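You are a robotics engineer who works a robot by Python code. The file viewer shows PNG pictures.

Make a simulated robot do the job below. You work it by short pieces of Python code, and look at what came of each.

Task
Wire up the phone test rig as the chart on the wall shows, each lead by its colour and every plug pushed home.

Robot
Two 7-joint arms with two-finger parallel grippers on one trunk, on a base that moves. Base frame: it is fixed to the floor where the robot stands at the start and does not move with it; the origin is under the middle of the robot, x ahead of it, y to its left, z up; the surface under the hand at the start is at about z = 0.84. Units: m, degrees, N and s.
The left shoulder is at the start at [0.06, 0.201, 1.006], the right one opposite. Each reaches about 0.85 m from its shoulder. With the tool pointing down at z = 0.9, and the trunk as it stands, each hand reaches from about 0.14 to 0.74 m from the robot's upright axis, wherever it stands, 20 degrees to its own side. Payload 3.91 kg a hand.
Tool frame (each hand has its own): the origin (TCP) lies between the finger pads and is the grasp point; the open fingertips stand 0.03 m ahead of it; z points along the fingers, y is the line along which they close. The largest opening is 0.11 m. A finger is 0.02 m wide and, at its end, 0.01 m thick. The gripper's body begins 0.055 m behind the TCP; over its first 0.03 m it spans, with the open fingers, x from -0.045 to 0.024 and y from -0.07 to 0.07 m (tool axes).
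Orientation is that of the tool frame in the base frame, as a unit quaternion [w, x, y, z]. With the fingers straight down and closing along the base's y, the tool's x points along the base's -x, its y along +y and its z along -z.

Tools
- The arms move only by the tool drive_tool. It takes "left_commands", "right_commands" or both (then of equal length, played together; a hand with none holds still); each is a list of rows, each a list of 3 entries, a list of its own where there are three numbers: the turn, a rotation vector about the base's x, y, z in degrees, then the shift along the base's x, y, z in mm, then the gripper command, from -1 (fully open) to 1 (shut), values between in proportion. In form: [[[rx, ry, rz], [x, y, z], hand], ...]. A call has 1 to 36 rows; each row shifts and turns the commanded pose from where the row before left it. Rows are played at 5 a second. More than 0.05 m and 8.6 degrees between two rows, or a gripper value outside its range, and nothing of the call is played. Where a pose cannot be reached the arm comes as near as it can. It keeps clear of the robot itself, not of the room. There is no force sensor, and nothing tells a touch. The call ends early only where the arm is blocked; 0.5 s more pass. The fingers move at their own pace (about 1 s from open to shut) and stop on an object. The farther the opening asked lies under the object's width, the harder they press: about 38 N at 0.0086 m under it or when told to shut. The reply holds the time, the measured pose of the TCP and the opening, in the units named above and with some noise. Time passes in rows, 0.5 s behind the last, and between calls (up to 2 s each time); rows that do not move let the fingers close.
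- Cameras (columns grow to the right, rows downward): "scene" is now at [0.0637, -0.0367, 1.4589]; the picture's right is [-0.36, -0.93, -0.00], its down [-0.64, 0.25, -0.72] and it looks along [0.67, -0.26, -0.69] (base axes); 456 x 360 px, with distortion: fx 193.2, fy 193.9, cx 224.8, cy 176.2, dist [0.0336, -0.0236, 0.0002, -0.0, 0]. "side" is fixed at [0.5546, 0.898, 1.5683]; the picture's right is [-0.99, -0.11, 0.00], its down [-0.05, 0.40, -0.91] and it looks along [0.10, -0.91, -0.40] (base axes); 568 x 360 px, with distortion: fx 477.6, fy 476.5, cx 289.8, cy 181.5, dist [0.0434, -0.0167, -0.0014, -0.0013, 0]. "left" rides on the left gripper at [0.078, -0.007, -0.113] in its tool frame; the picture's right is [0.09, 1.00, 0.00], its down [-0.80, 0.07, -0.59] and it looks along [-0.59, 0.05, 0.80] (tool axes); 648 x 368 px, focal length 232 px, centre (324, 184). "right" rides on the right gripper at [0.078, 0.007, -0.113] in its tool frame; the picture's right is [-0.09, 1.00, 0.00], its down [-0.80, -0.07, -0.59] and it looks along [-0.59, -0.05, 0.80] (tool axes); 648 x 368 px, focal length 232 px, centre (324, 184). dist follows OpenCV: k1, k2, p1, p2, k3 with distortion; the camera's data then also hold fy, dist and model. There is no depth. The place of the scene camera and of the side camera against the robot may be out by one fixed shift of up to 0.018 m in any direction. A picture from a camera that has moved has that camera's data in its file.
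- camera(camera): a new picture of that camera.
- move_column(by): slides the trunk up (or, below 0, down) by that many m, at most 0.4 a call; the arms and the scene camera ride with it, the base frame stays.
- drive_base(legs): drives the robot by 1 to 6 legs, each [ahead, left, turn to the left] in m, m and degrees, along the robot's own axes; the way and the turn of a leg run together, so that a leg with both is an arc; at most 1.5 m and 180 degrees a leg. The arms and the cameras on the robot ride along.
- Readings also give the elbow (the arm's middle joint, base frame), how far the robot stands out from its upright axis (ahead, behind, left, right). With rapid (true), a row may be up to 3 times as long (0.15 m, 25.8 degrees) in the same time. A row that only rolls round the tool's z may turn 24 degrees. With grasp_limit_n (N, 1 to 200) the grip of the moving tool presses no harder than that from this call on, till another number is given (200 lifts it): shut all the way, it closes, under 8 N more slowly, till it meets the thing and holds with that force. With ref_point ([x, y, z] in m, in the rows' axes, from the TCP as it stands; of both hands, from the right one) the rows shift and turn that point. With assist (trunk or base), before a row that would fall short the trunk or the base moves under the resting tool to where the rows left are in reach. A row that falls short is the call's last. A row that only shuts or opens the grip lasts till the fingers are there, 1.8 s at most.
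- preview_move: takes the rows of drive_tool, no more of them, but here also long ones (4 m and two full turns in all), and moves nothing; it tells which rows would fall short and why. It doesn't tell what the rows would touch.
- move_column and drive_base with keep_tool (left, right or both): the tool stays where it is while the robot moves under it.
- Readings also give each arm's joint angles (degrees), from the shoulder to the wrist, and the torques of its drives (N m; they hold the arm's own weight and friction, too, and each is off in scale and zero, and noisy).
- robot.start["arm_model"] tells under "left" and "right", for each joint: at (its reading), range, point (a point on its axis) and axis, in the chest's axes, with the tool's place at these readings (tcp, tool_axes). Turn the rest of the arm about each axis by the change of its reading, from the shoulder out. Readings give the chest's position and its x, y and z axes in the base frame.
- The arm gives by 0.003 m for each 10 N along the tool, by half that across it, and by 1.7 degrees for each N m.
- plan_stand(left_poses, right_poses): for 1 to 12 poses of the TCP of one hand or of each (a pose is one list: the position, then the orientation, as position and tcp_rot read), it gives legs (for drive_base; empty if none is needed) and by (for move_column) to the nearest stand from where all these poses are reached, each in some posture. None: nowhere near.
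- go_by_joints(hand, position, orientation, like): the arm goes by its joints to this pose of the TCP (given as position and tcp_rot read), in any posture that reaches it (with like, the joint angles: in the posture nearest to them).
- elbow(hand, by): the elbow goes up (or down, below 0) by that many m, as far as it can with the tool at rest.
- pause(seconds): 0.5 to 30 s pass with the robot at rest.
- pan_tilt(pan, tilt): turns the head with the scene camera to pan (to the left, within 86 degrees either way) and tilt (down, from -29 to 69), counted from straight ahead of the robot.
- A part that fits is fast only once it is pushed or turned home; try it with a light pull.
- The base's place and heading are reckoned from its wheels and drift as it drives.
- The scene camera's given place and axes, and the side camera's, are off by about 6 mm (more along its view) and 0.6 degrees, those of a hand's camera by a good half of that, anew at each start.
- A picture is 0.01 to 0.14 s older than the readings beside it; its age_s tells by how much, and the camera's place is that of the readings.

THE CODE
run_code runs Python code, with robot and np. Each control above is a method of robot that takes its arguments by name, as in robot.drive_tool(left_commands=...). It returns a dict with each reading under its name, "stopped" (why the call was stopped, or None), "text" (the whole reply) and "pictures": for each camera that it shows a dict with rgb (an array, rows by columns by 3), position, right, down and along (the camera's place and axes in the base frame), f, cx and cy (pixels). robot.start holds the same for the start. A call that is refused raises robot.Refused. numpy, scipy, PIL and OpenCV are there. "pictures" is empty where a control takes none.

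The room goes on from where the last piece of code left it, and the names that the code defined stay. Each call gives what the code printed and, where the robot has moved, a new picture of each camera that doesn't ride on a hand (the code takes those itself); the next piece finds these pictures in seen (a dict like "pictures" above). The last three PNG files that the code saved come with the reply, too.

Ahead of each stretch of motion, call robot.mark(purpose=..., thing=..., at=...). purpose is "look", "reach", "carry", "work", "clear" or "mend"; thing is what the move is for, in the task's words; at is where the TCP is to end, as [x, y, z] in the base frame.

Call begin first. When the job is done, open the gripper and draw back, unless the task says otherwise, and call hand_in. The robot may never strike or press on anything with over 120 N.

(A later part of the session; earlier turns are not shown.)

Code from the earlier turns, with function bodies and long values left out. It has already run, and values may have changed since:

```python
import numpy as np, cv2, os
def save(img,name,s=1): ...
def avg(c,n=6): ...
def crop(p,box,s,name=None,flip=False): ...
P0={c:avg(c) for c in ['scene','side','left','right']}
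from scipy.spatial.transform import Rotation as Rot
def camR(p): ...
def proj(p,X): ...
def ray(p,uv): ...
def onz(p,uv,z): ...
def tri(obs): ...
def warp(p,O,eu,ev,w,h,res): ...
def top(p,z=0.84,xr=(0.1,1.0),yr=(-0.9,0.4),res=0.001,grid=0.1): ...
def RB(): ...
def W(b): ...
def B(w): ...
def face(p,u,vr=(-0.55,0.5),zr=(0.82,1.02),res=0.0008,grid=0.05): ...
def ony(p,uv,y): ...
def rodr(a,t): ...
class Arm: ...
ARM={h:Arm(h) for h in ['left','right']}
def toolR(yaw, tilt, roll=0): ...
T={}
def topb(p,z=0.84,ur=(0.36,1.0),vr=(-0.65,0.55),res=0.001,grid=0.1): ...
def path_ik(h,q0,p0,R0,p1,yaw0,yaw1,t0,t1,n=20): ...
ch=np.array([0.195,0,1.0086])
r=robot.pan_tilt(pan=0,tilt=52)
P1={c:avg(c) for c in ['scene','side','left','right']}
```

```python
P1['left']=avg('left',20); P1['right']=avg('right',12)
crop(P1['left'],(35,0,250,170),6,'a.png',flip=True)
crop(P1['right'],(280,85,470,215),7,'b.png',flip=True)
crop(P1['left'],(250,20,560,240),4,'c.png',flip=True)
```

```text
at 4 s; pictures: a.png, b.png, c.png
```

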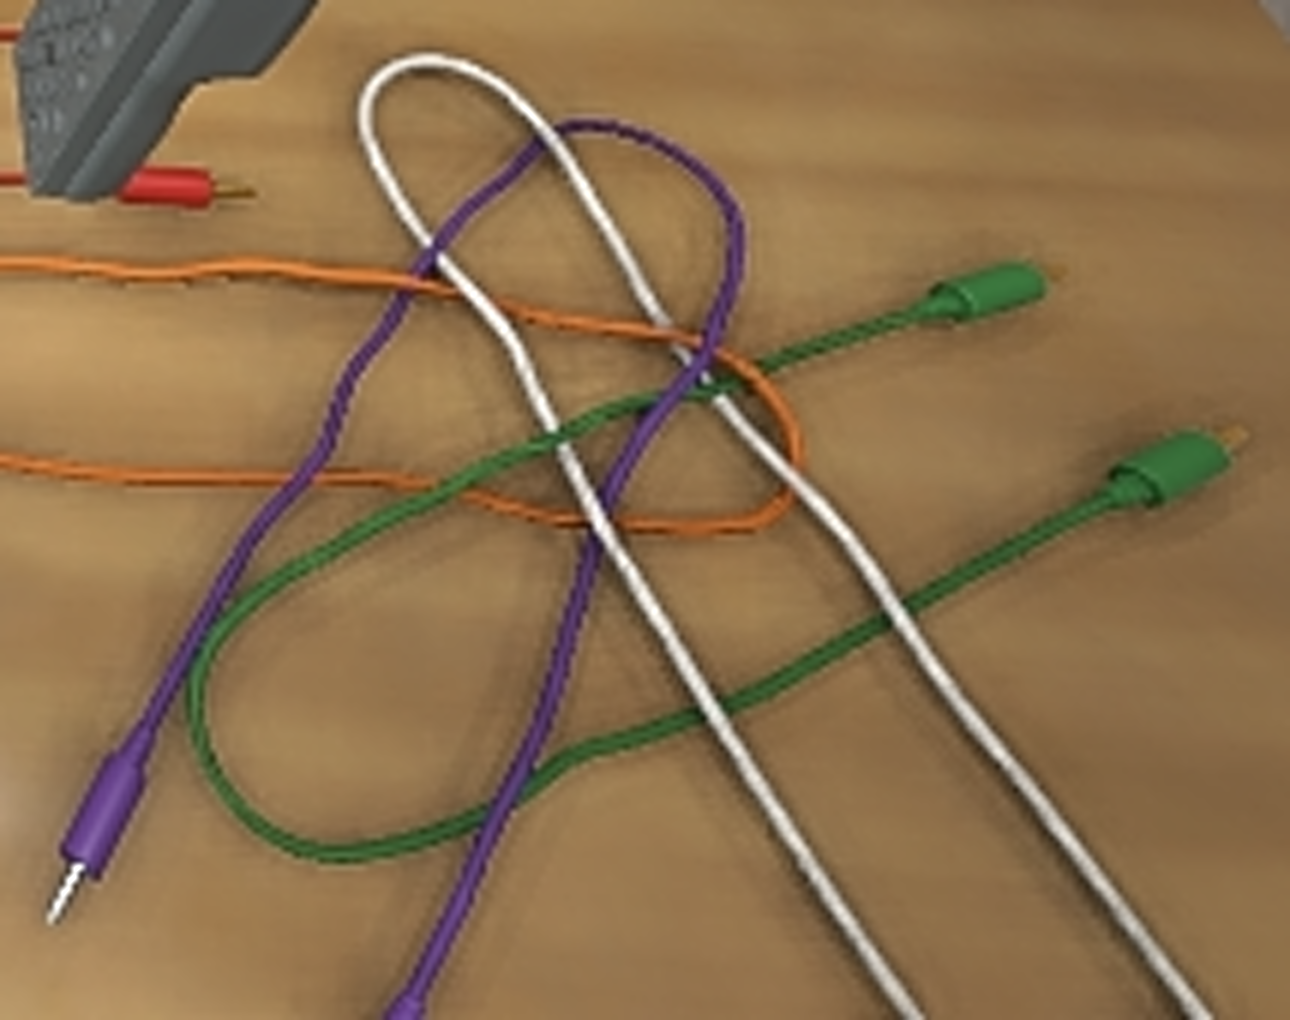

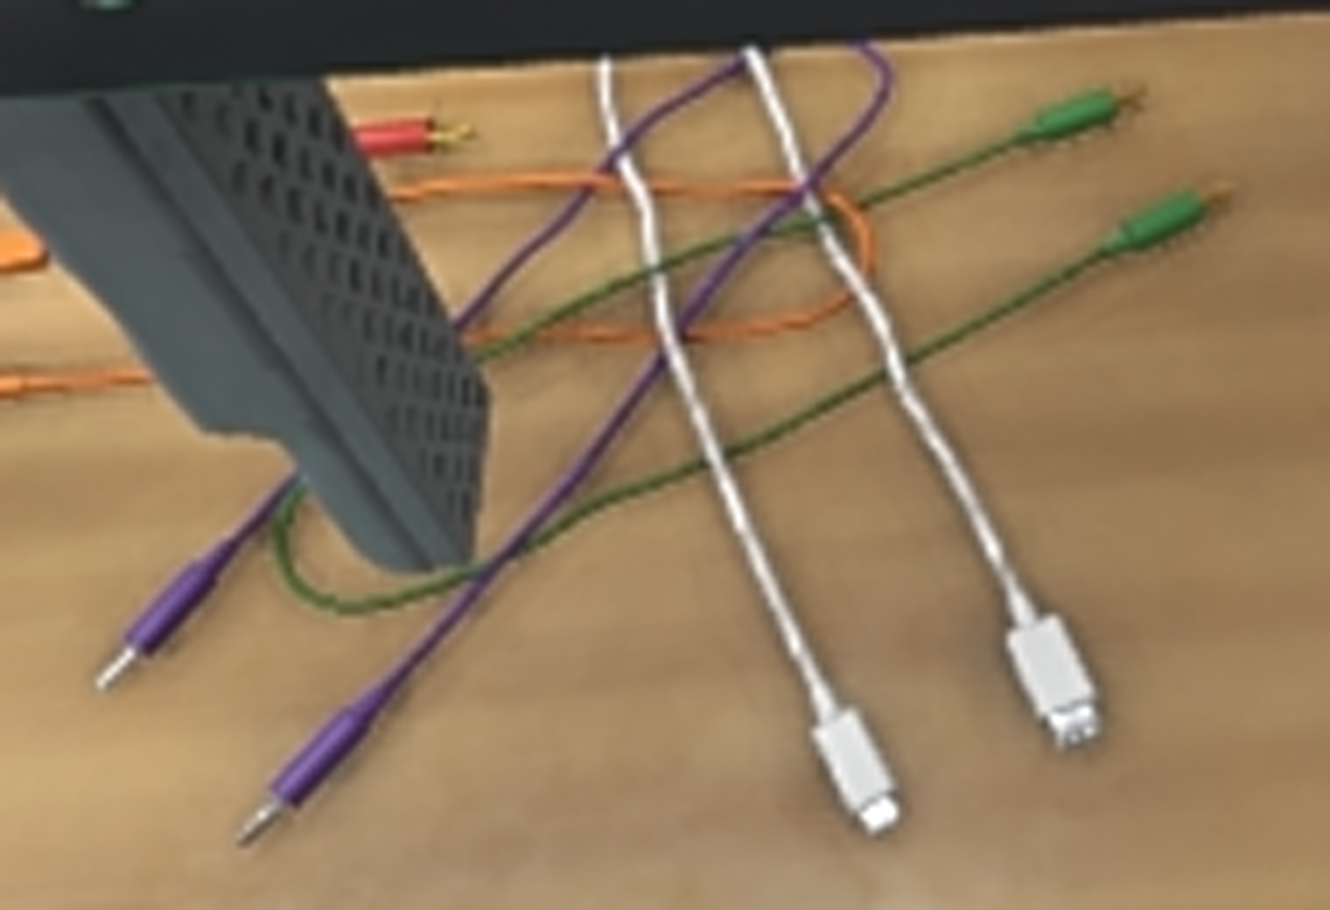

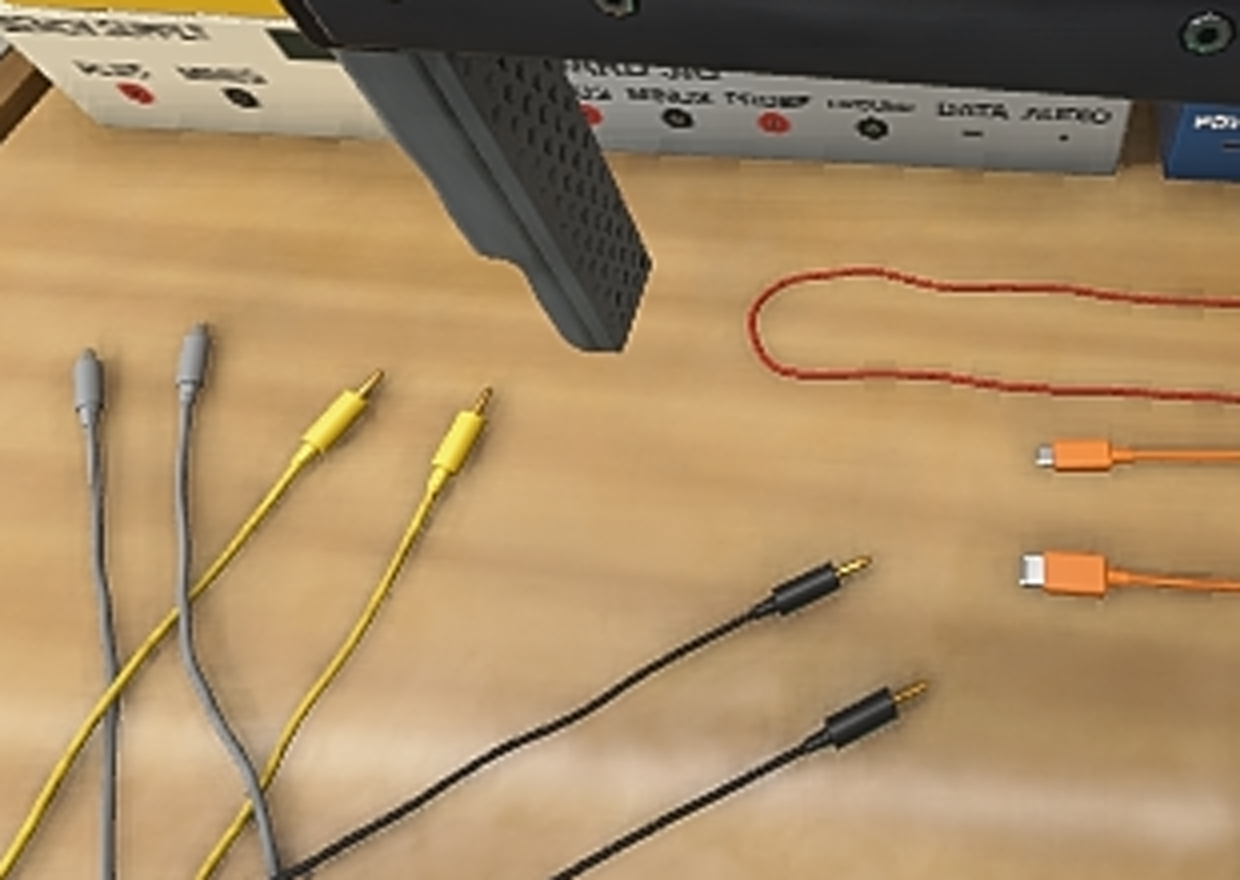

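```python
def quatR(q): return Rot.from_quat([q[1],q[2],q[3],q[0]]).as_matrix()
reads={'left':[(P0['left'],robot.start['left_position'],robot.start['left_tcp_rot']),(P1['left'],r['left_position'],r['left_tcp_rot']),(P1['left'],[0.5735, -0.2741, 1.1221],[0.0, 0.19, 0.982, 0.0])],
       'right':[(P0['right'],robot.start['right_position'],robot.start['right_tcp_rot']),(P1['right'],r['right_position'],r['right_tcp_rot']),(P1['right'],[0.2807, -0.5534, 1.1564],[0.0, 0.191, 0.982, 0.001])]}
for h in reads:
    for p,t,q in reads[h]:
        R=quatR(q); print(h,np.round(R.T@(p['position']-t),4),np.round(camR(p)@R,4).tolist())
def zoom(p,box,s,flip=True,gamma=1.0):
    # returns image and a function px->zoomed px
    x0,y0,x1,y1=box
    H,Wd=p['rgb'].shape[:2]
    w=int((x1-x0)*s); h=int((y1-y0)*s)
    xs=x0+np.arange(w)/s; ys=y0+np.arange(h)/s
    if flip: xs=x1-np.arange(w)/s; ys=y1-np.arange(h)/s
    mx,my=np.meshgrid(xs.astype(np.float32),ys.astype(np.float32))
    src=(255*(np.clip(p['rgb'],0,255)/255)**gamma).astype(np.float32)
    im=np.clip(cv2.remap(src,mx,my,cv2.INTER_CUBIC),0,255).astype(np.uint8)
    f=(lambda uv:(np.array([x1,y1])-np.asarray(uv))*s) if flip else (lambda uv:(np.asarray(uv)-np.array([x0,y0]))*s)
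    step=10 if s>=6 else 20
    for x in range(int(np.ceil(x0/step)*step),int(x1)+1,step):
        c=int(round(f([x,y0])[0])); cv2.line(im,(c,0),(c,6),(0,255,255),1); cv2.putText(im,str(x),(c+2,16),0,0.38,(0,255,255),1)
    for y in range(int(np.ceil(y0/step)*step),int(y1)+1,step):
        c=int(round(f([x0,y])[1])); cv2.line(im,(0,c),(6,c),(0,255,255),1); cv2.putText(im,str(y),(8,c+4),0,0.38,(0,255,255),1)
    return im,f
def poly(im,f,uv,col,closed=False):
    pts=np.round(f(uv)*16).astype(np.int32); cv2.polylines(im,[pts],closed,col,1,cv2.LINE_AA,4)
ims=[]
for h in ['left','right']:
    p=P1[h]; t=np.array(r[h+'_position']); R=quatR(r[h+'_tcp_rot'])
    sg=1 if h=='left' else -1
    nom=dict(p); nom['position']=t+R@np.array([0.078,-0.007*sg,-0.113])
    row=[]
    for sy,box in ((1,(385,130,455,200)),(-1,(195,125,265,195))):
        im,f=zoom(p,box,8,gamma=0.7)
        X=np.array([[0.01,sy*0.055,-0.02],[0.01,sy*0.055,0.03],[-0.01,sy*0.055,0.03],[-0.01,sy*0.055,-0.02]])@R.T+t
        poly(im,f,proj(p,X),(255,0,0)); poly(im,f,proj(nom,X),(0,255,0)); row.append(im)
    ims.append(np.hstack(row))
save(np.vstack(ims),'a.png')
```

```text
left [ 0.0758 -0.0046 -0.1145] [[0.0872, 0.9962, 0.0003], [-0.802, 0.0704, -0.5932], [-0.591, 0.0514, 0.8051]]
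left [ 0.0782 -0.0051 -0.1139] [[0.0874, 0.9962, 0.0008], [-0.7995, 0.0707, -0.5964], [-0.5942, 0.0515, 0.8027]]
left [ 0.077  -0.0056 -0.114 ] [[0.0874, 0.9962, -0.001], [-0.8009, 0.0697, -0.5947], [-0.5923, 0.0528, 0.804]]
right [ 0.0797  0.005  -0.1122] [[-0.085, 0.9964, -0.0003], [-0.8011, -0.0685, -0.5947], [-0.5925, -0.0503, 0.804]]
right [ 0.0779  0.0055 -0.1122] [[-0.0873, 0.9962, -0.0005], [-0.8001, -0.0704, -0.5957], [-0.5934, -0.0516, 0.8032]]
right [ 0.0776  0.0071 -0.1149] [[-0.0873, 0.9962, 0.0], [-0.8013, -0.0702, -0.5941], [-0.5919, -0.0519, 0.8044]]
at 4 s; pictures: a.png
```

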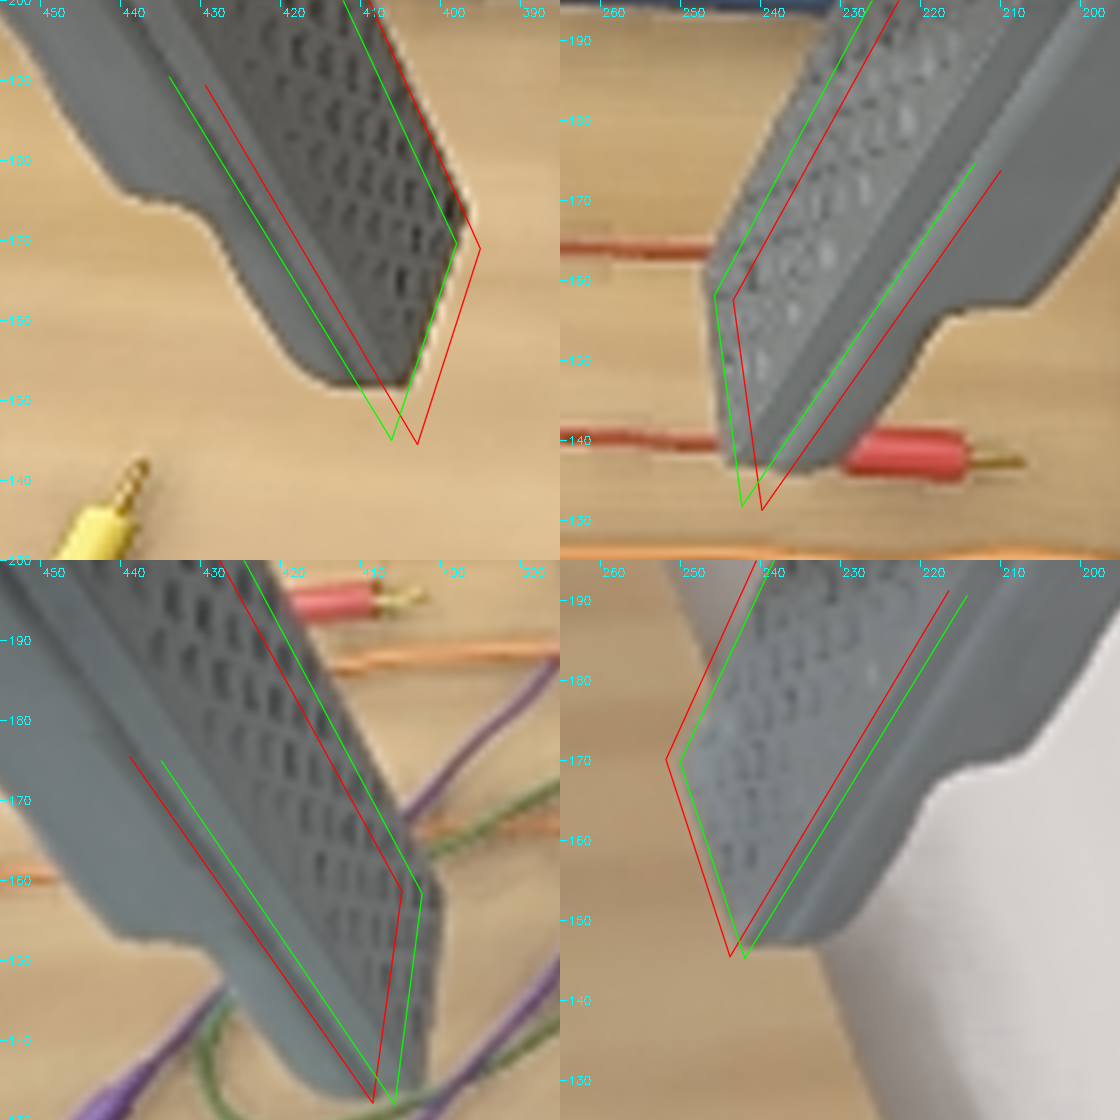

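```python
L=[]
for i in range(5):
    rr=robot.pause(seconds=0.5)
    pl=robot.camera(camera='left')['pictures']['left']; pr=robot.camera(camera='right')['pictures']['right']
    L.append((rr,pl,pr))
    print(rr['left_position'],pl['position'],pl['along'],'|',rr['right_position'],pr['position'],pr['along'])
for rr,_,_ in L: print(rr['left_tcp_rot'],rr['left_joint angles'],rr['left_joint torques'],rr['right_joint angles'],rr['chest position'])
```

```text
[0.5743, -0.2748, 1.1221] [ 0.5    -0.2506  1.2361] [ 0.5693 -0.1719 -0.804 ] | [0.2814, -0.552, 1.1589] [ 0.2114 -0.518   1.2713] [ 0.5296 -0.2684 -0.8047]
[0.5743, -0.2748, 1.1221] [ 0.5    -0.2506  1.2361] [ 0.5693 -0.172  -0.804 ] | [0.2814, -0.552, 1.1589] [ 0.2115 -0.5181  1.2713] [ 0.5296 -0.2684 -0.8047]
[0.5743, -0.2748, 1.1221] [ 0.5001 -0.2506  1.2361] [ 0.5693 -0.1719 -0.804 ] | [0.2814, -0.552, 1.1589] [ 0.2115 -0.5181  1.2713] [ 0.5296 -0.2684 -0.8047]
[0.5743, -0.2749, 1.1221] [ 0.5001 -0.2507  1.2361] [ 0.5693 -0.172  -0.804 ] | [0.2814, -0.552, 1.1589] [ 0.2115 -0.5181  1.2713] [ 0.5296 -0.2684 -0.8047]
[0.5743, -0.2748, 1.1221] [ 0.5    -0.2506  1.2361] [ 0.5693 -0.172  -0.804 ] | [0.2814, -0.552, 1.1589] [ 0.2115 -0.5181  1.2713] [ 0.5296 -0.2684 -0.8047]
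[-0.001, 0.19, 0.982, 0.001] [-44.1, 36.8, -5.0, 63.3, -12.3, 93.0, 40.4] [-3.7, -11.31, 1.82, -7.14, -0.08, 0.03, -0.01] [27.1, -13.0, 6.3, 89.0, -17.4, 96.3, -24.0] [0.1802, -0.0718, 1.0086]
[-0.001, 0.19, 0.982, 0.001] [-44.1, 36.8, -5.0, 63.3, -12.3, 93.0, 40.4] [-3.97, -11.51, 1.62, -7.21, -0.07, 0.01, -0.07] [27.1, -13.0, 6.3, 89.0, -17.4, 96.3, -24.0] [0.1802, -0.0718, 1.0086]
[-0.001, 0.19, 0.982, 0.001] [-44.1, 36.8, -5.0, 63.3, -12.3, 93.0, 40.4] [-3.46, -11.41, 1.4, -7.45, -0.06, 0.05, -0.07] [27.1, -13.0, 6.3, 89.0, -17.4, 96.3, -24.0] [0.1802, -0.0718, 1.0086]
[-0.001, 0.19, 0.982, 0.001] [-44.1, 36.8, -5.0, 63.3, -12.3, 93.0, 40.4] [-4.07, -11.41, 1.87, -7.31, -0.08, 0.03, -0.01] [27.1, -13.0, 6.3, 89.0, -17.4, 96.3, -24.0] [0.1802, -0.0718, 1.0086]
[-0.001, 0.19, 0.982, 0.001] [-44.1, 36.8, -5.0, 63.3, -12.3, 93.0, 40.4] [-3.87, -11.59, 1.89, -7.48, -0.09, 0.0, -0.03] [27.1, -13.0, 6.3, 89.0, -17.4, 96.3, -24.0] [0.1802, -0.0718, 1.0086]
at 7 s; pictures: scene, side
```

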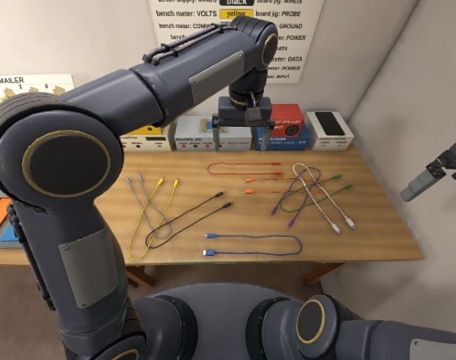

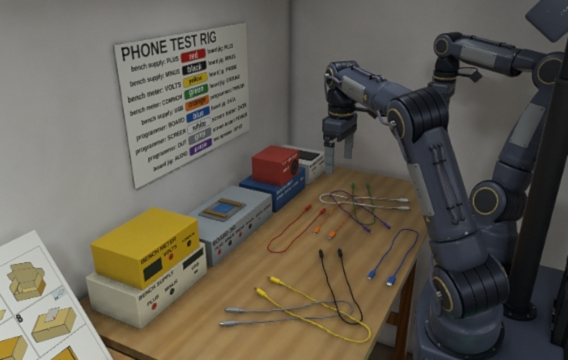

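```python
ST={'r':rr}
GRIP={'left':-1.0,'right':-1.0}
def gval(w): return float(np.clip(1-2*w/0.11,-1,1))
def pose(h):
    r=ST['r']; return B(r[h+'_position']), RB().T@quatR(np.array(r[h+'_tcp_rot'])/np.linalg.norm(r[h+'_tcp_rot']))
def ytr(R,near=None):
    # yaw, tilt, roll with R=toolR(yaw,tilt,roll)
    y=R[:,1]; yaw=np.degrees(np.arctan2(-y[0],y[1])); roll=np.degrees(np.arcsin(y[2]))
    M=(Rot.from_euler('z',yaw,degrees=True).as_matrix()@Rot.from_euler('x',roll,degrees=True).as_matrix()).T@R
    tilt=np.degrees(np.arctan2(M[0,2],-M[2,2]))
    if near is not None: yaw+=360*np.round((near-yaw)/360)
    return yaw,tilt,roll
YAW={'left':0.,'right':0.}
def cur(h):
    p,R=pose(h); y,t,ro=ytr(R,YAW[h]); return np.r_[p,y,t,ro]
def dense(wps,blend):
    # polyline with rounded corners, in 6-d (pos, yaw, tilt, roll)
    wps=[np.asarray(w,float) for w in wps]; out=[wps[0]]
    for i in range(1,len(wps)-1):
        a,b,c=wps[i-1],wps[i],wps[i+1]
        la=max(np.linalg.norm((b-a)[:3]),1e-6); lc=max(np.linalg.norm((c-b)[:3]),1e-6)
        fa=min(0.5,blend/la); fc=min(0.5,blend/lc)
        s0=b+(a-b)*fa; s1=b+(c-b)*fc
        for t in np.linspace(0,1,25)[1:]: out.append(out[-1]+(s0-out[-1])*0+0) if False else None
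        st=out[-1].copy()
        for t in np.linspace(0,1,30)[1:]: out.append(st+(s0-st)*t)
        for t in np.linspace(0,1,30)[1:]: out.append((1-t)**2*s0+2*t*(1-t)*b+t*t*s1)
    st=out[-1].copy()
    for t in np.linspace(0,1,30)[1:]: out.append(st+(wps[-1]-st)*t)
    return np.array(out)
def sample(wps,v=0.042,w=7.8,blend=0.06,n=None,ramp=2.5):
    D=dense(wps,blend); d=np.diff(D,axis=0)
    ds=np.maximum(np.linalg.norm(d[:,:3],axis=1)/v,np.linalg.norm(d[:,3:],axis=1)/w)+1e-9
    S=np.r_[0,np.cumsum(ds)]
    N=n or max(1,int(np.ceil(S[-1]+min(ramp,S[-1]*1.5))))
    k=np.arange(N)+0.5; sp=np.minimum(1,np.minimum(k,N-k)/ramp); s=np.r_[0,np.cumsum(sp)]; s*=S[-1]/s[-1]
    return np.array([np.interp(s,S,D[:,j]) for j in range(6)]).T
def torows(Q,g):
    rows=[]; g=np.broadcast_to(g,(len(Q)-1,))
    for a,b,gg in zip(Q[:-1],Q[1:],g):
        rv=Rot.from_matrix(toolR(*b[3:])@toolR(*a[3:]).T).as_rotvec(degrees=True)
        rows.append([[round(float(x),4) for x in W(rv)],[round(float(x),3) for x in W(b[:3]-a[:3])*1000],float(gg)])
    return rows
def plan(h,wps,grip=None,start=None,**k):
    Q=sample([cur(h) if start is None else start]+[np.r_[w,np.zeros(6-len(w))] for w in wps],**k)
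    return Q,torows(Q,GRIP[h] if grip is None else grip)
def show(h):
    c=cur(h); r=ST['r']
    print(h,'pos',np.round(c[:3],4),'ytr',np.round(c[3:],2),'open',r[h+'_opening'],'q',r[h+'_joint angles'],'elbow',np.round(B(r[h+'_elbow']),3),'chest z',r['chest position'][2],'t',r['t'])
def play(rowsd,**kw):
    n=max(len(v) for v in rowsd.values())
    for h in rowsd:
        while len(rowsd[h])<n: rowsd[h].append([[0,0,0],[0,0,0],rowsd[h][-1][2]])
    for i in range(0,n,36):
        r=robot.drive_tool(**{h+'_commands':v[i:i+36] for h,v in rowsd.items()},**kw); ST['r']=r
        if r['stopped']: print('STOPPED',r['stopped'],r['text'][:600]); break
    for h in rowsd: GRIP[h]=rowsd[h][-1][2]
    return r
def go(h,wps,grip=None,**k):
    Q,rows=plan(h,wps,grip,**k); r=play({h:rows}); YAW[h]=Q[-1,3]
    show(h); print('  rows',len(rows),'err mm/deg',np.round((cur(h)-Q[-1])*[1000,1000,1000,1,1,1],2)); return r
def prev(h,wps,grip=None,start=None):
    pts=[cur(h) if start is None else start]+[np.r_[w,np.zeros(6-len(w))] for w in wps]
    Q=[pts[0]]
    for a,b in zip(pts[:-1],pts[1:]):
        m=int(max(1,np.ceil(np.linalg.norm((b-a)[3:])/45)))
        Q+=[a+(b-a)*(j+1)/m for j in range(m)]
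    r=robot.preview_move(**{h+'_commands':torows(np.array(Q),GRIP[h] if grip is None else grip)}); print(r['text']); return r
LOW=np.array([0.01,0,0.03])
def tcp_for(corner,yaw,tilt=30,roll=0):
    return np.r_[np.asarray(corner)-toolR(yaw,tilt,roll)@LOW,yaw,tilt,roll]
def mark(purpose,thing,at): robot.mark(purpose=purpose,thing=thing,at=[round(float(x),3) for x in W(at[:3])])
print(cur('left'),cur('right'))
for uv in [(207,137.3),(214,137.8)]: print(B(onz(P1['left'],uv,0.846)))
g=tcp_for([0.808,-0.23,0.841],-80); hv=g+[0,0,0.05,0,0,0]
ins=tcp_for([0.865,0.155,0.863],0)
prev('left',[hv,g,hv,ins+[-0.05,0,0.03,0,0,0],ins])
```

```text
[ 0.63480799 -0.04852159  1.1221     -0.7009748  -0.13424441  0.09071791] [ 0.46197268 -0.41288158  1.1589     -0.8134345  -0.1343078   0.09056887]
[ 0.75513071 -0.25055337  0.846     ]
[ 0.75518301 -0.23808518  0.846     ]
every row is in reach
at 7 s; pictures: scene, side
```

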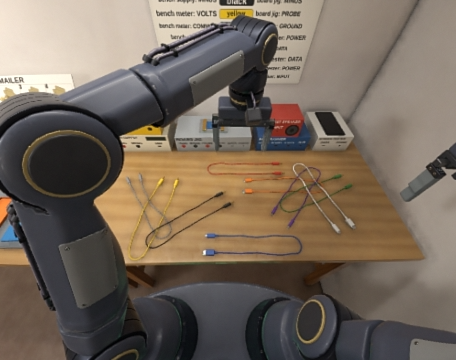

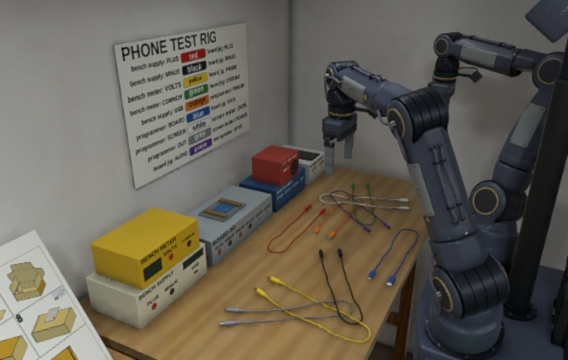

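```python
SH=[]
def shot(h,n=10,tag=''):
    p=avg(h,n); p['h']=h; p['tag']=tag; p['rd']={k:v for k,v in ST['r'].items() if k not in('pictures','text')}
    R=quatR(np.array(p['rd'][h+'_tcp_rot'])); p['mount']=R.T@(p['position']-np.array(p['rd'][h+'_position']))
    SH.append(p); print('shot',len(SH)-1,h,tag,'mount',np.round(p['mount'],4)); return p
shot('left',20,'stand');shot('right',20,'stand')
g=tcp_for([0.803,-0.219,0.841],-82); hv=g+[0,0,0.045,0,0,0]
mark('reach','red lead',g)
Q,rows=plan('left',[hv+[-0.02,0.01,0.06,3,0,0],hv],gval(0.034))
r=play({'left':rows}); YAW['left']=Q[-1,3]; show('left'); print(len(rows),(cur('left')-Q[-1])*1000)
p=shot('left',12,'hover red1')
save(zoom(p,(0,0,648,368),2)[0],'a.png')
save(zoom(p,(240,60,410,200),7)[0],'b.png')
```

```text
shot 0 left stand mount [ 0.0782 -0.0051 -0.1138]
shot 1 right stand mount [ 0.0778  0.0054 -0.1122]
left pos [ 0.8018 -0.2111  0.9155] ytr [-8.202e+01  2.996e+01 -8.000e-02] open 0.0344 q [-24.4, 76.8, 21.0, 34.3, -15.7, 62.0, -47.7] elbow [0.555 0.093 1.128] chest z 1.0084 t 10.7
15 [ -0.3031018    1.58913702  -1.48076211 -19.99919139 -38.80297479
 -77.9333507 ]
shot 2 left hover red1 mount [ 0.0804 -0.0066 -0.1119]
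at 11 s; pictures: scene, side, a.png, b.png
```

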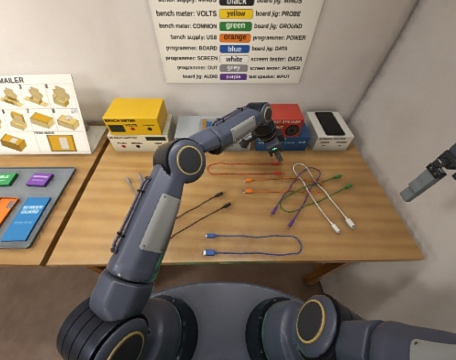

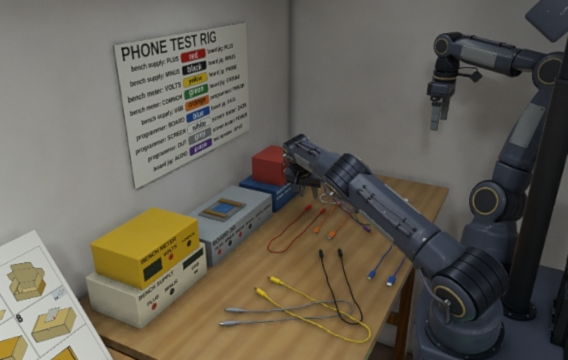

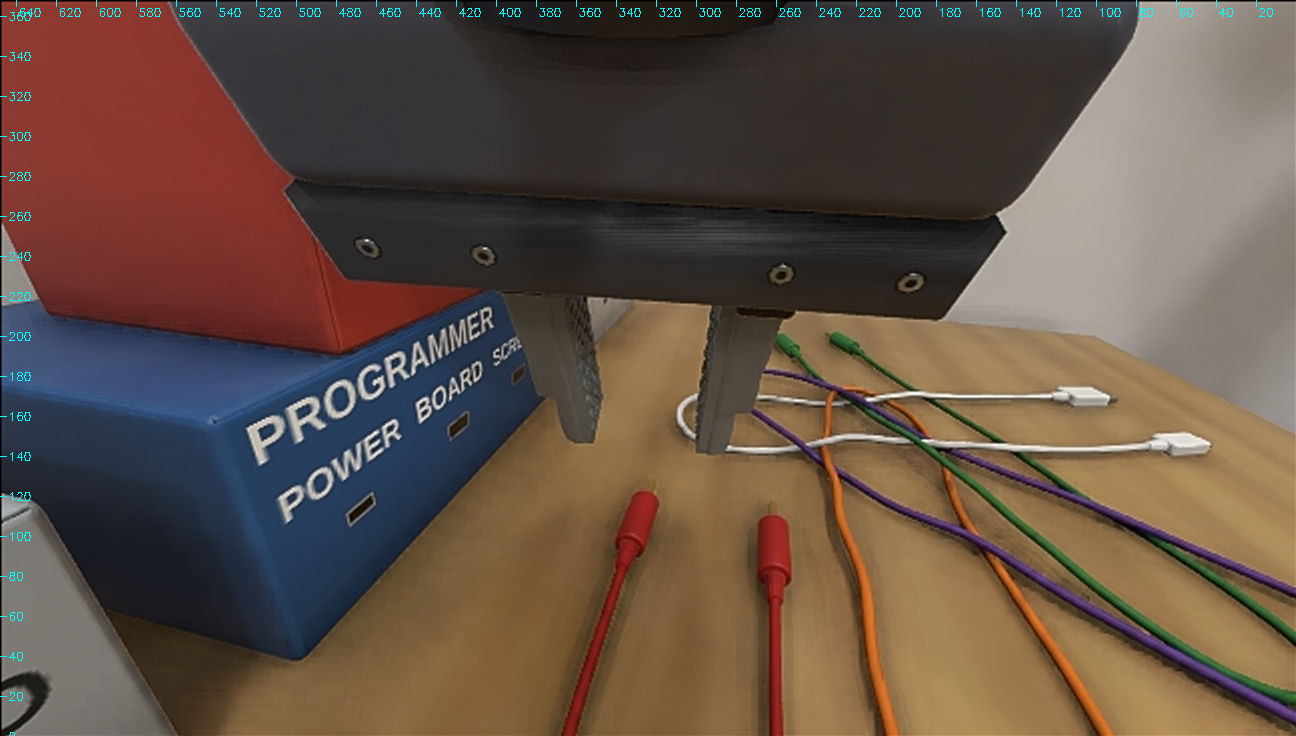

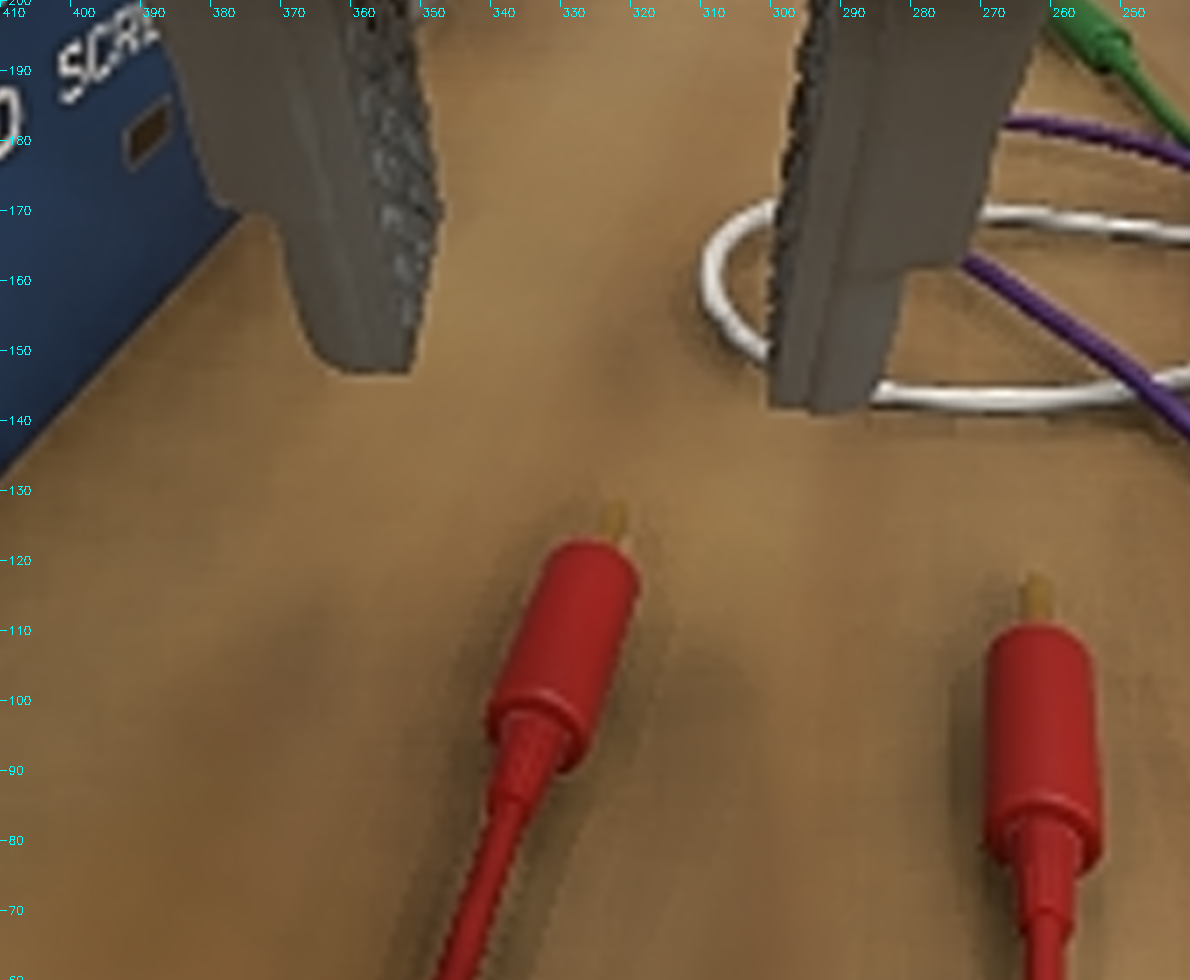

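```python
print(SH[2]['position'],ST['r']['left_position'])
rr=robot.pause(seconds=0.5); ST['r']=rr; show('left')
p=shot('left',12,'hover red1 b'); print(p['position'],rr['left_position'])
for k in (0,3):
    p=SH[k]; rd=p['rd']; a=ARM['left']; pp,RR,_,_=a.fk(rd['left_joint angles']); C=np.array(rd['chest axes']).T
    print('fk-reading',np.round((C@pp+rd['chest position']-rd['left_position'])*1000,1), np.round(camR(p)@quatR(rd['left_tcp_rot']),4).tolist())
print(rr['text'])
```

```text
[ 0.6936 -0.3631  0.9723] [0.6712, -0.4868, 0.9155]
left pos [ 0.8019 -0.2111  0.9154] ytr [-82.11  29.87  -0.15] open 0.0344 q [-24.4, 76.8, 21.0, 34.3, -15.7, 62.0, -47.7] elbow [0.551 0.095 1.125] chest z 1.0084 t 11.2
shot 3 left hover red1 b mount [ 0.0806 -0.0069 -0.1119]
[ 0.6937 -0.363   0.9723] [0.6713, -0.4868, 0.9154]
fk-reading [ 0.5  0.5 -1.6] [[0.0875, 0.9962, 0.0008], [-0.7995, 0.0707, -0.5965], [-0.5942, 0.0515, 0.8026]]
fk-reading [-1.8  0.  -1.8] [[0.0902, 0.9959, -0.0013], [-0.8002, 0.0717, -0.5955], [-0.593, 0.0548, 0.8034]]
t: 11.2
left_position: [0.6713, -0.4868, 0.9154]
left_tcp_rot: [0.159, 0.758, 0.6, -0.203]
left_opening: 0.0344
left_joint angles: [-24.4, 76.8, 21.0, 34.3, -15.7, 62.0, -47.7]
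left_joint torques: [-5.83, -19.25, 3.51, -6.09, 0.24, -0.34, -0.03]
left_elbow: [0.5475, -0.1108, 1.1253]
right_position: [0.2811, -0.5518, 1.1591]
right_tcp_rot: [-0.001, 0.191, 0.982, 0.001]
right_opening: 0.1101
right_joint angles: [27.1, -13.1, 6.3, 89.0, -17.4, 96.4, -24.0]
right_joint torques: [-1.42, -6.03, 1.72, -7.17, -0.03, -0.04, 0.02]
right_elbow: [0.0672, -0.3278, 1.3283]
trunk travel left (down, up): [-0.45, 0.14]
robot x, y, heading: [0.1776, -0.0684, -22.0]
stands out: [0.667, 0.287, 0.293, 0.478]
chest position: [0.1785, -0.0715, 1.0084]
chest axes: [[0.9273, -0.3742, -0.0009], [0.3742, 0.9273, 0.0006], [0.0006, -0.0009, 1.0]]
head pan, tilt: [0.0, 52.1]
at 11 s; pictures: scene, side
```

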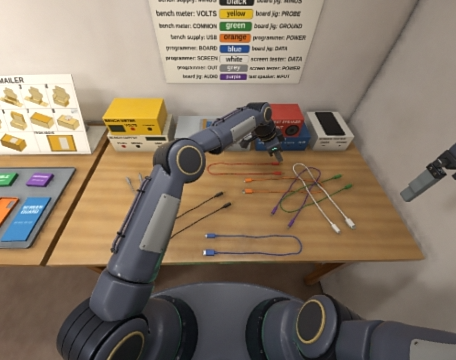

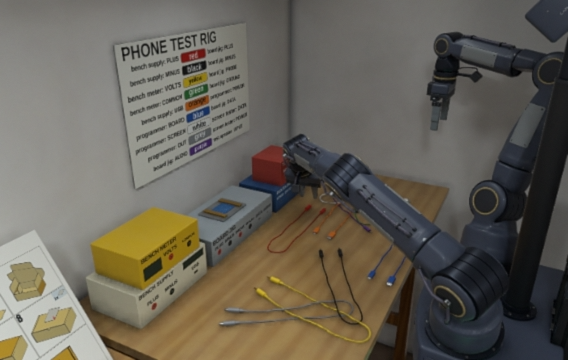

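```python
def montage(items,half=10,s=12,cols=5,gamma=0.8):
    tiles=[]
    for p,uv,name in items:
        x,y=int(round(uv[0])),int(round(uv[1]))
        im,f=zoom(p,(x-half,y-half,x+half,y+half),s,gamma=gamma,flip='dist' not in p)
        c=f(uv); 
        for d in ((1,0),(-1,0),(0,1),(0,-1)):
            cv2.line(im,(int(round(c[0]+d[0]*5)),int(round(c[1]+d[1]*5))),(int(round(c[0]+d[0]*12)),int(round(c[1]+d[1]*12))),(0,255,0),1)
        cv2.putText(im,'%s %.1f,%.1f'%(name,uv[0],uv[1]),(4,im.shape[0]-5),0,0.42,(255,255,0),1)
        im[-1]=0; im[:,-1]=0; tiles.append(im)
    while len(tiles)%cols: tiles.append(np.zeros_like(tiles[0]))
    return np.vstack([np.hstack(tiles[i:i+cols]) for i in range(0,len(tiles),cols)])
obs={'corner':[(SH[3],(498.5,38)),(SH[0],(268.5,195))],
'POWER':[(SH[3],(467.5,113.5)),(SH[0],(252.3,203.5))],
'red2tip':[(SH[3],(262,117.5)),(SH[0],(207.2,137.3)),(SH[1],(402,195))],
'gn1':[(SH[3],(236,202)),(SH[0],(42,98)),(SH[1],(294,188))],
'whC':[(SH[3],(42,145)),(SH[1],(344,97))]}
it=[]
for k,o in obs.items():
    X,e=tri(o); print(k,np.round(B(X),4),e)
    it+=[(p,uv,k) for p,uv in o]
save(montage(it,half=10,s=12,cols=4),'a.png')
```

```text
corner [ 0.8768 -0.1464  0.8527] [array([0.6, 0.5]), array([ 0. , -0.2])]
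POWER [ 0.8792 -0.1748  0.878 ] [array([2.5, 1.4]), array([-0.1, -0.8])]
red2tip [ 0.7552 -0.2547  0.8411] [array([ 1. , -2.3]), array([-1.4, -1.3]), array([0.5, 1. ])]
gn1 [ 0.7041 -0.5079  0.8424] [array([0.7, 0.3]), array([-0.3, -1. ]), array([0.2, 0.1])]
whC [ 0.5081 -0.3801  0.8406] [array([3.7, 1.7]), array([ 1.2, -1.4])]
at 11 s; pictures: a.png
```

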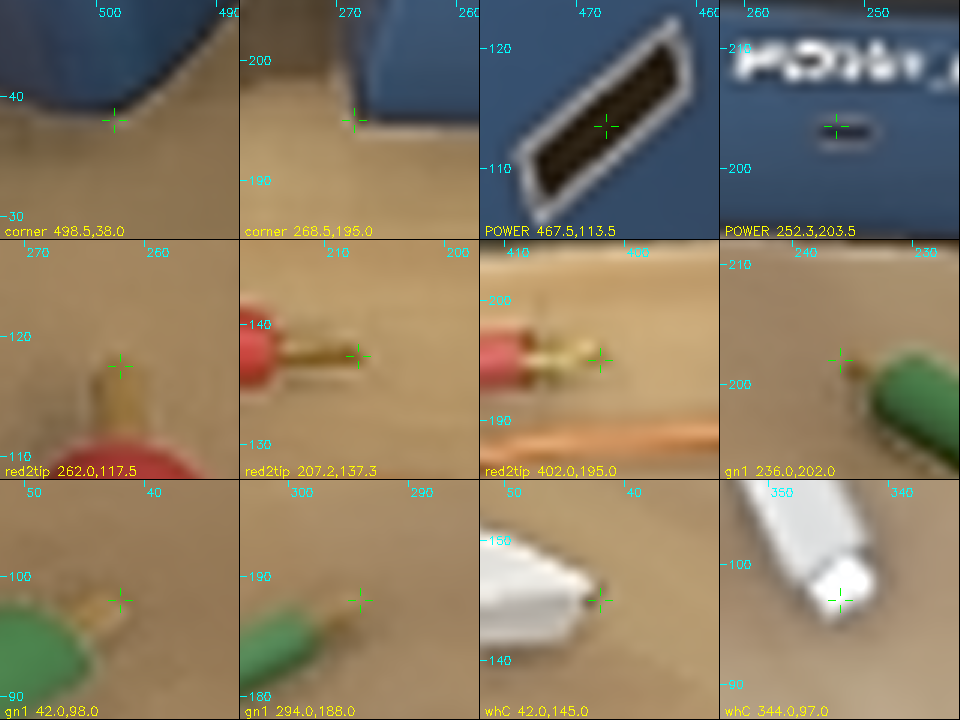

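```python
save(zoom(SH[3],(0,0,330,230),4)[0],'a.png')
save(zoom(P0['left'],(0,0,300,260),4.4)[0],'b.png')
save(zoom(SH[0],(30,0,330,230),4.4)[0],'c.png')
```

```text
at 11 s; pictures: a.png, b.png, c.png
```

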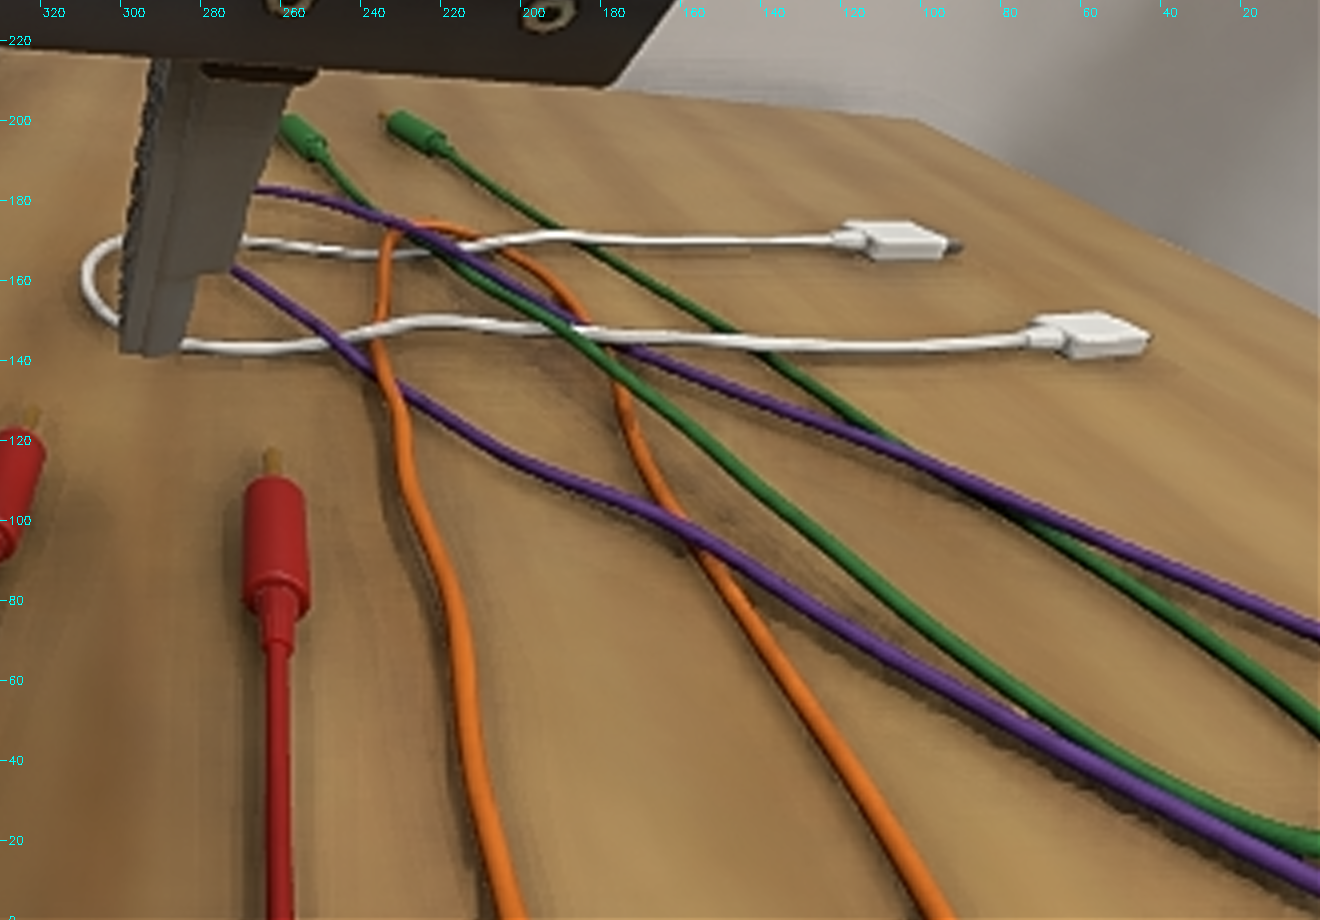

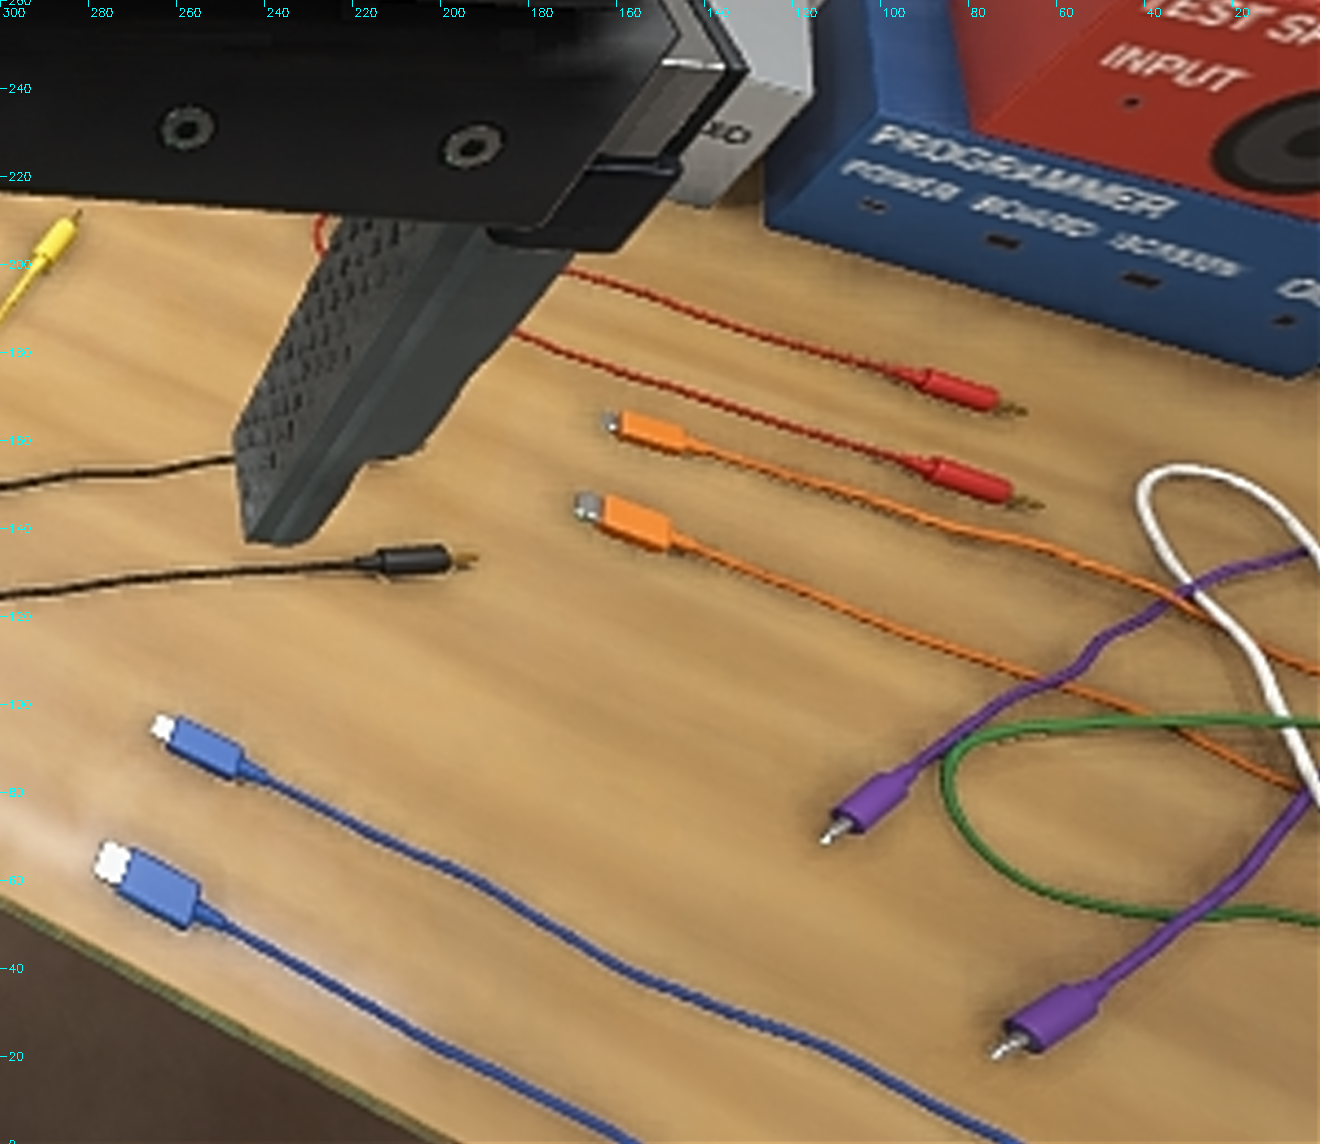

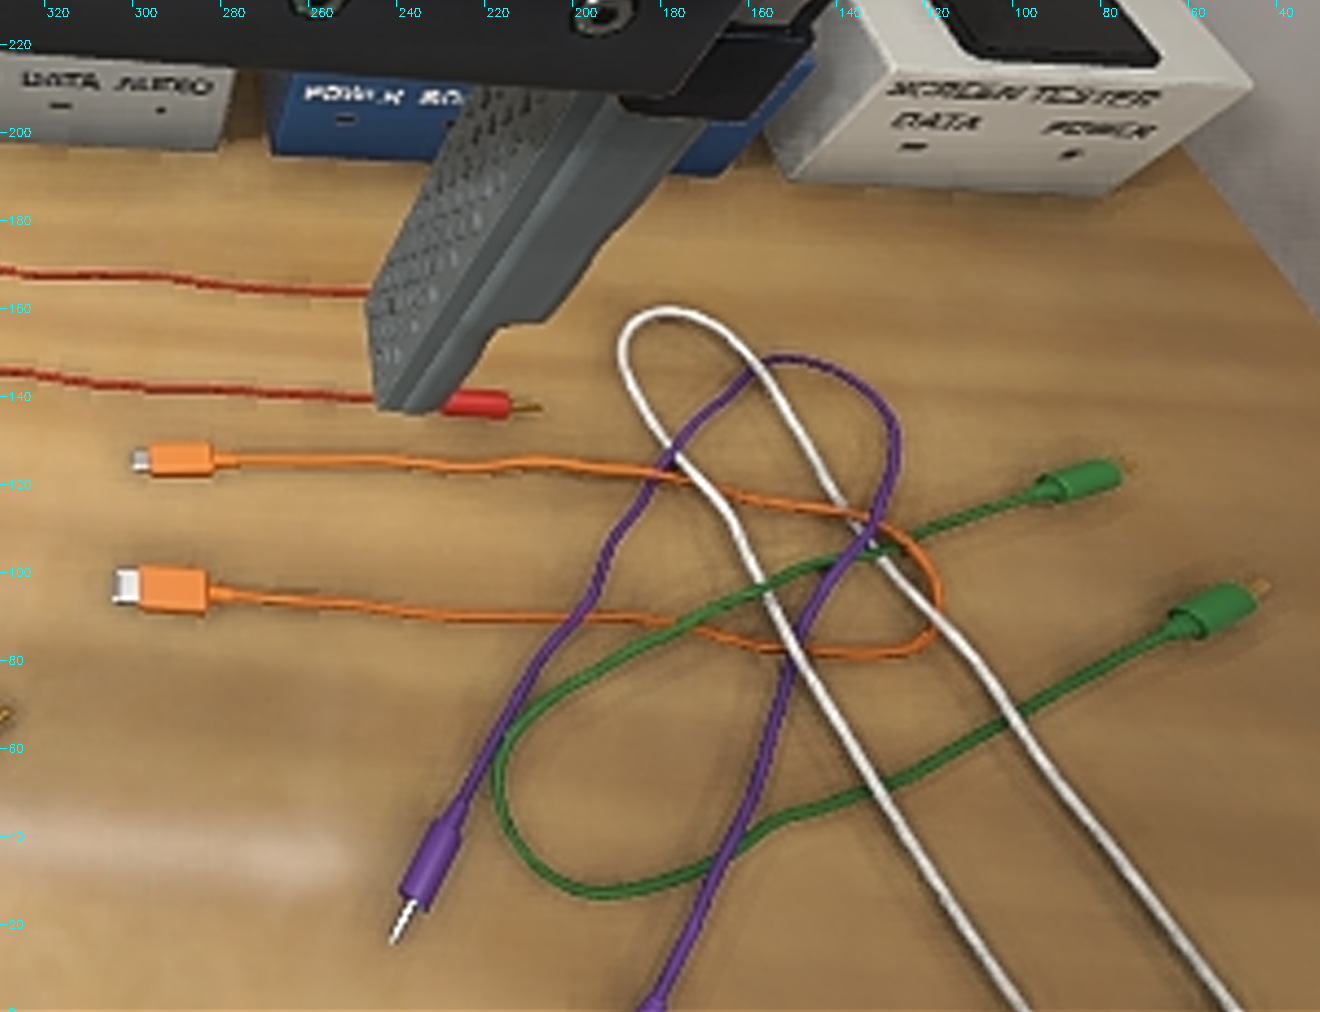

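```python
save(zoom(SH[0],(310,40,570,270),4.4)[0],'a.png')
save(zoom(SH[1],(190,15,648,250),2.9)[0],'b.png')
save(zoom(P0['right'],(90,0,500,225),3.2)[0],'c.png')
```

```text
at 11 s; pictures: a.png, b.png, c.png
```

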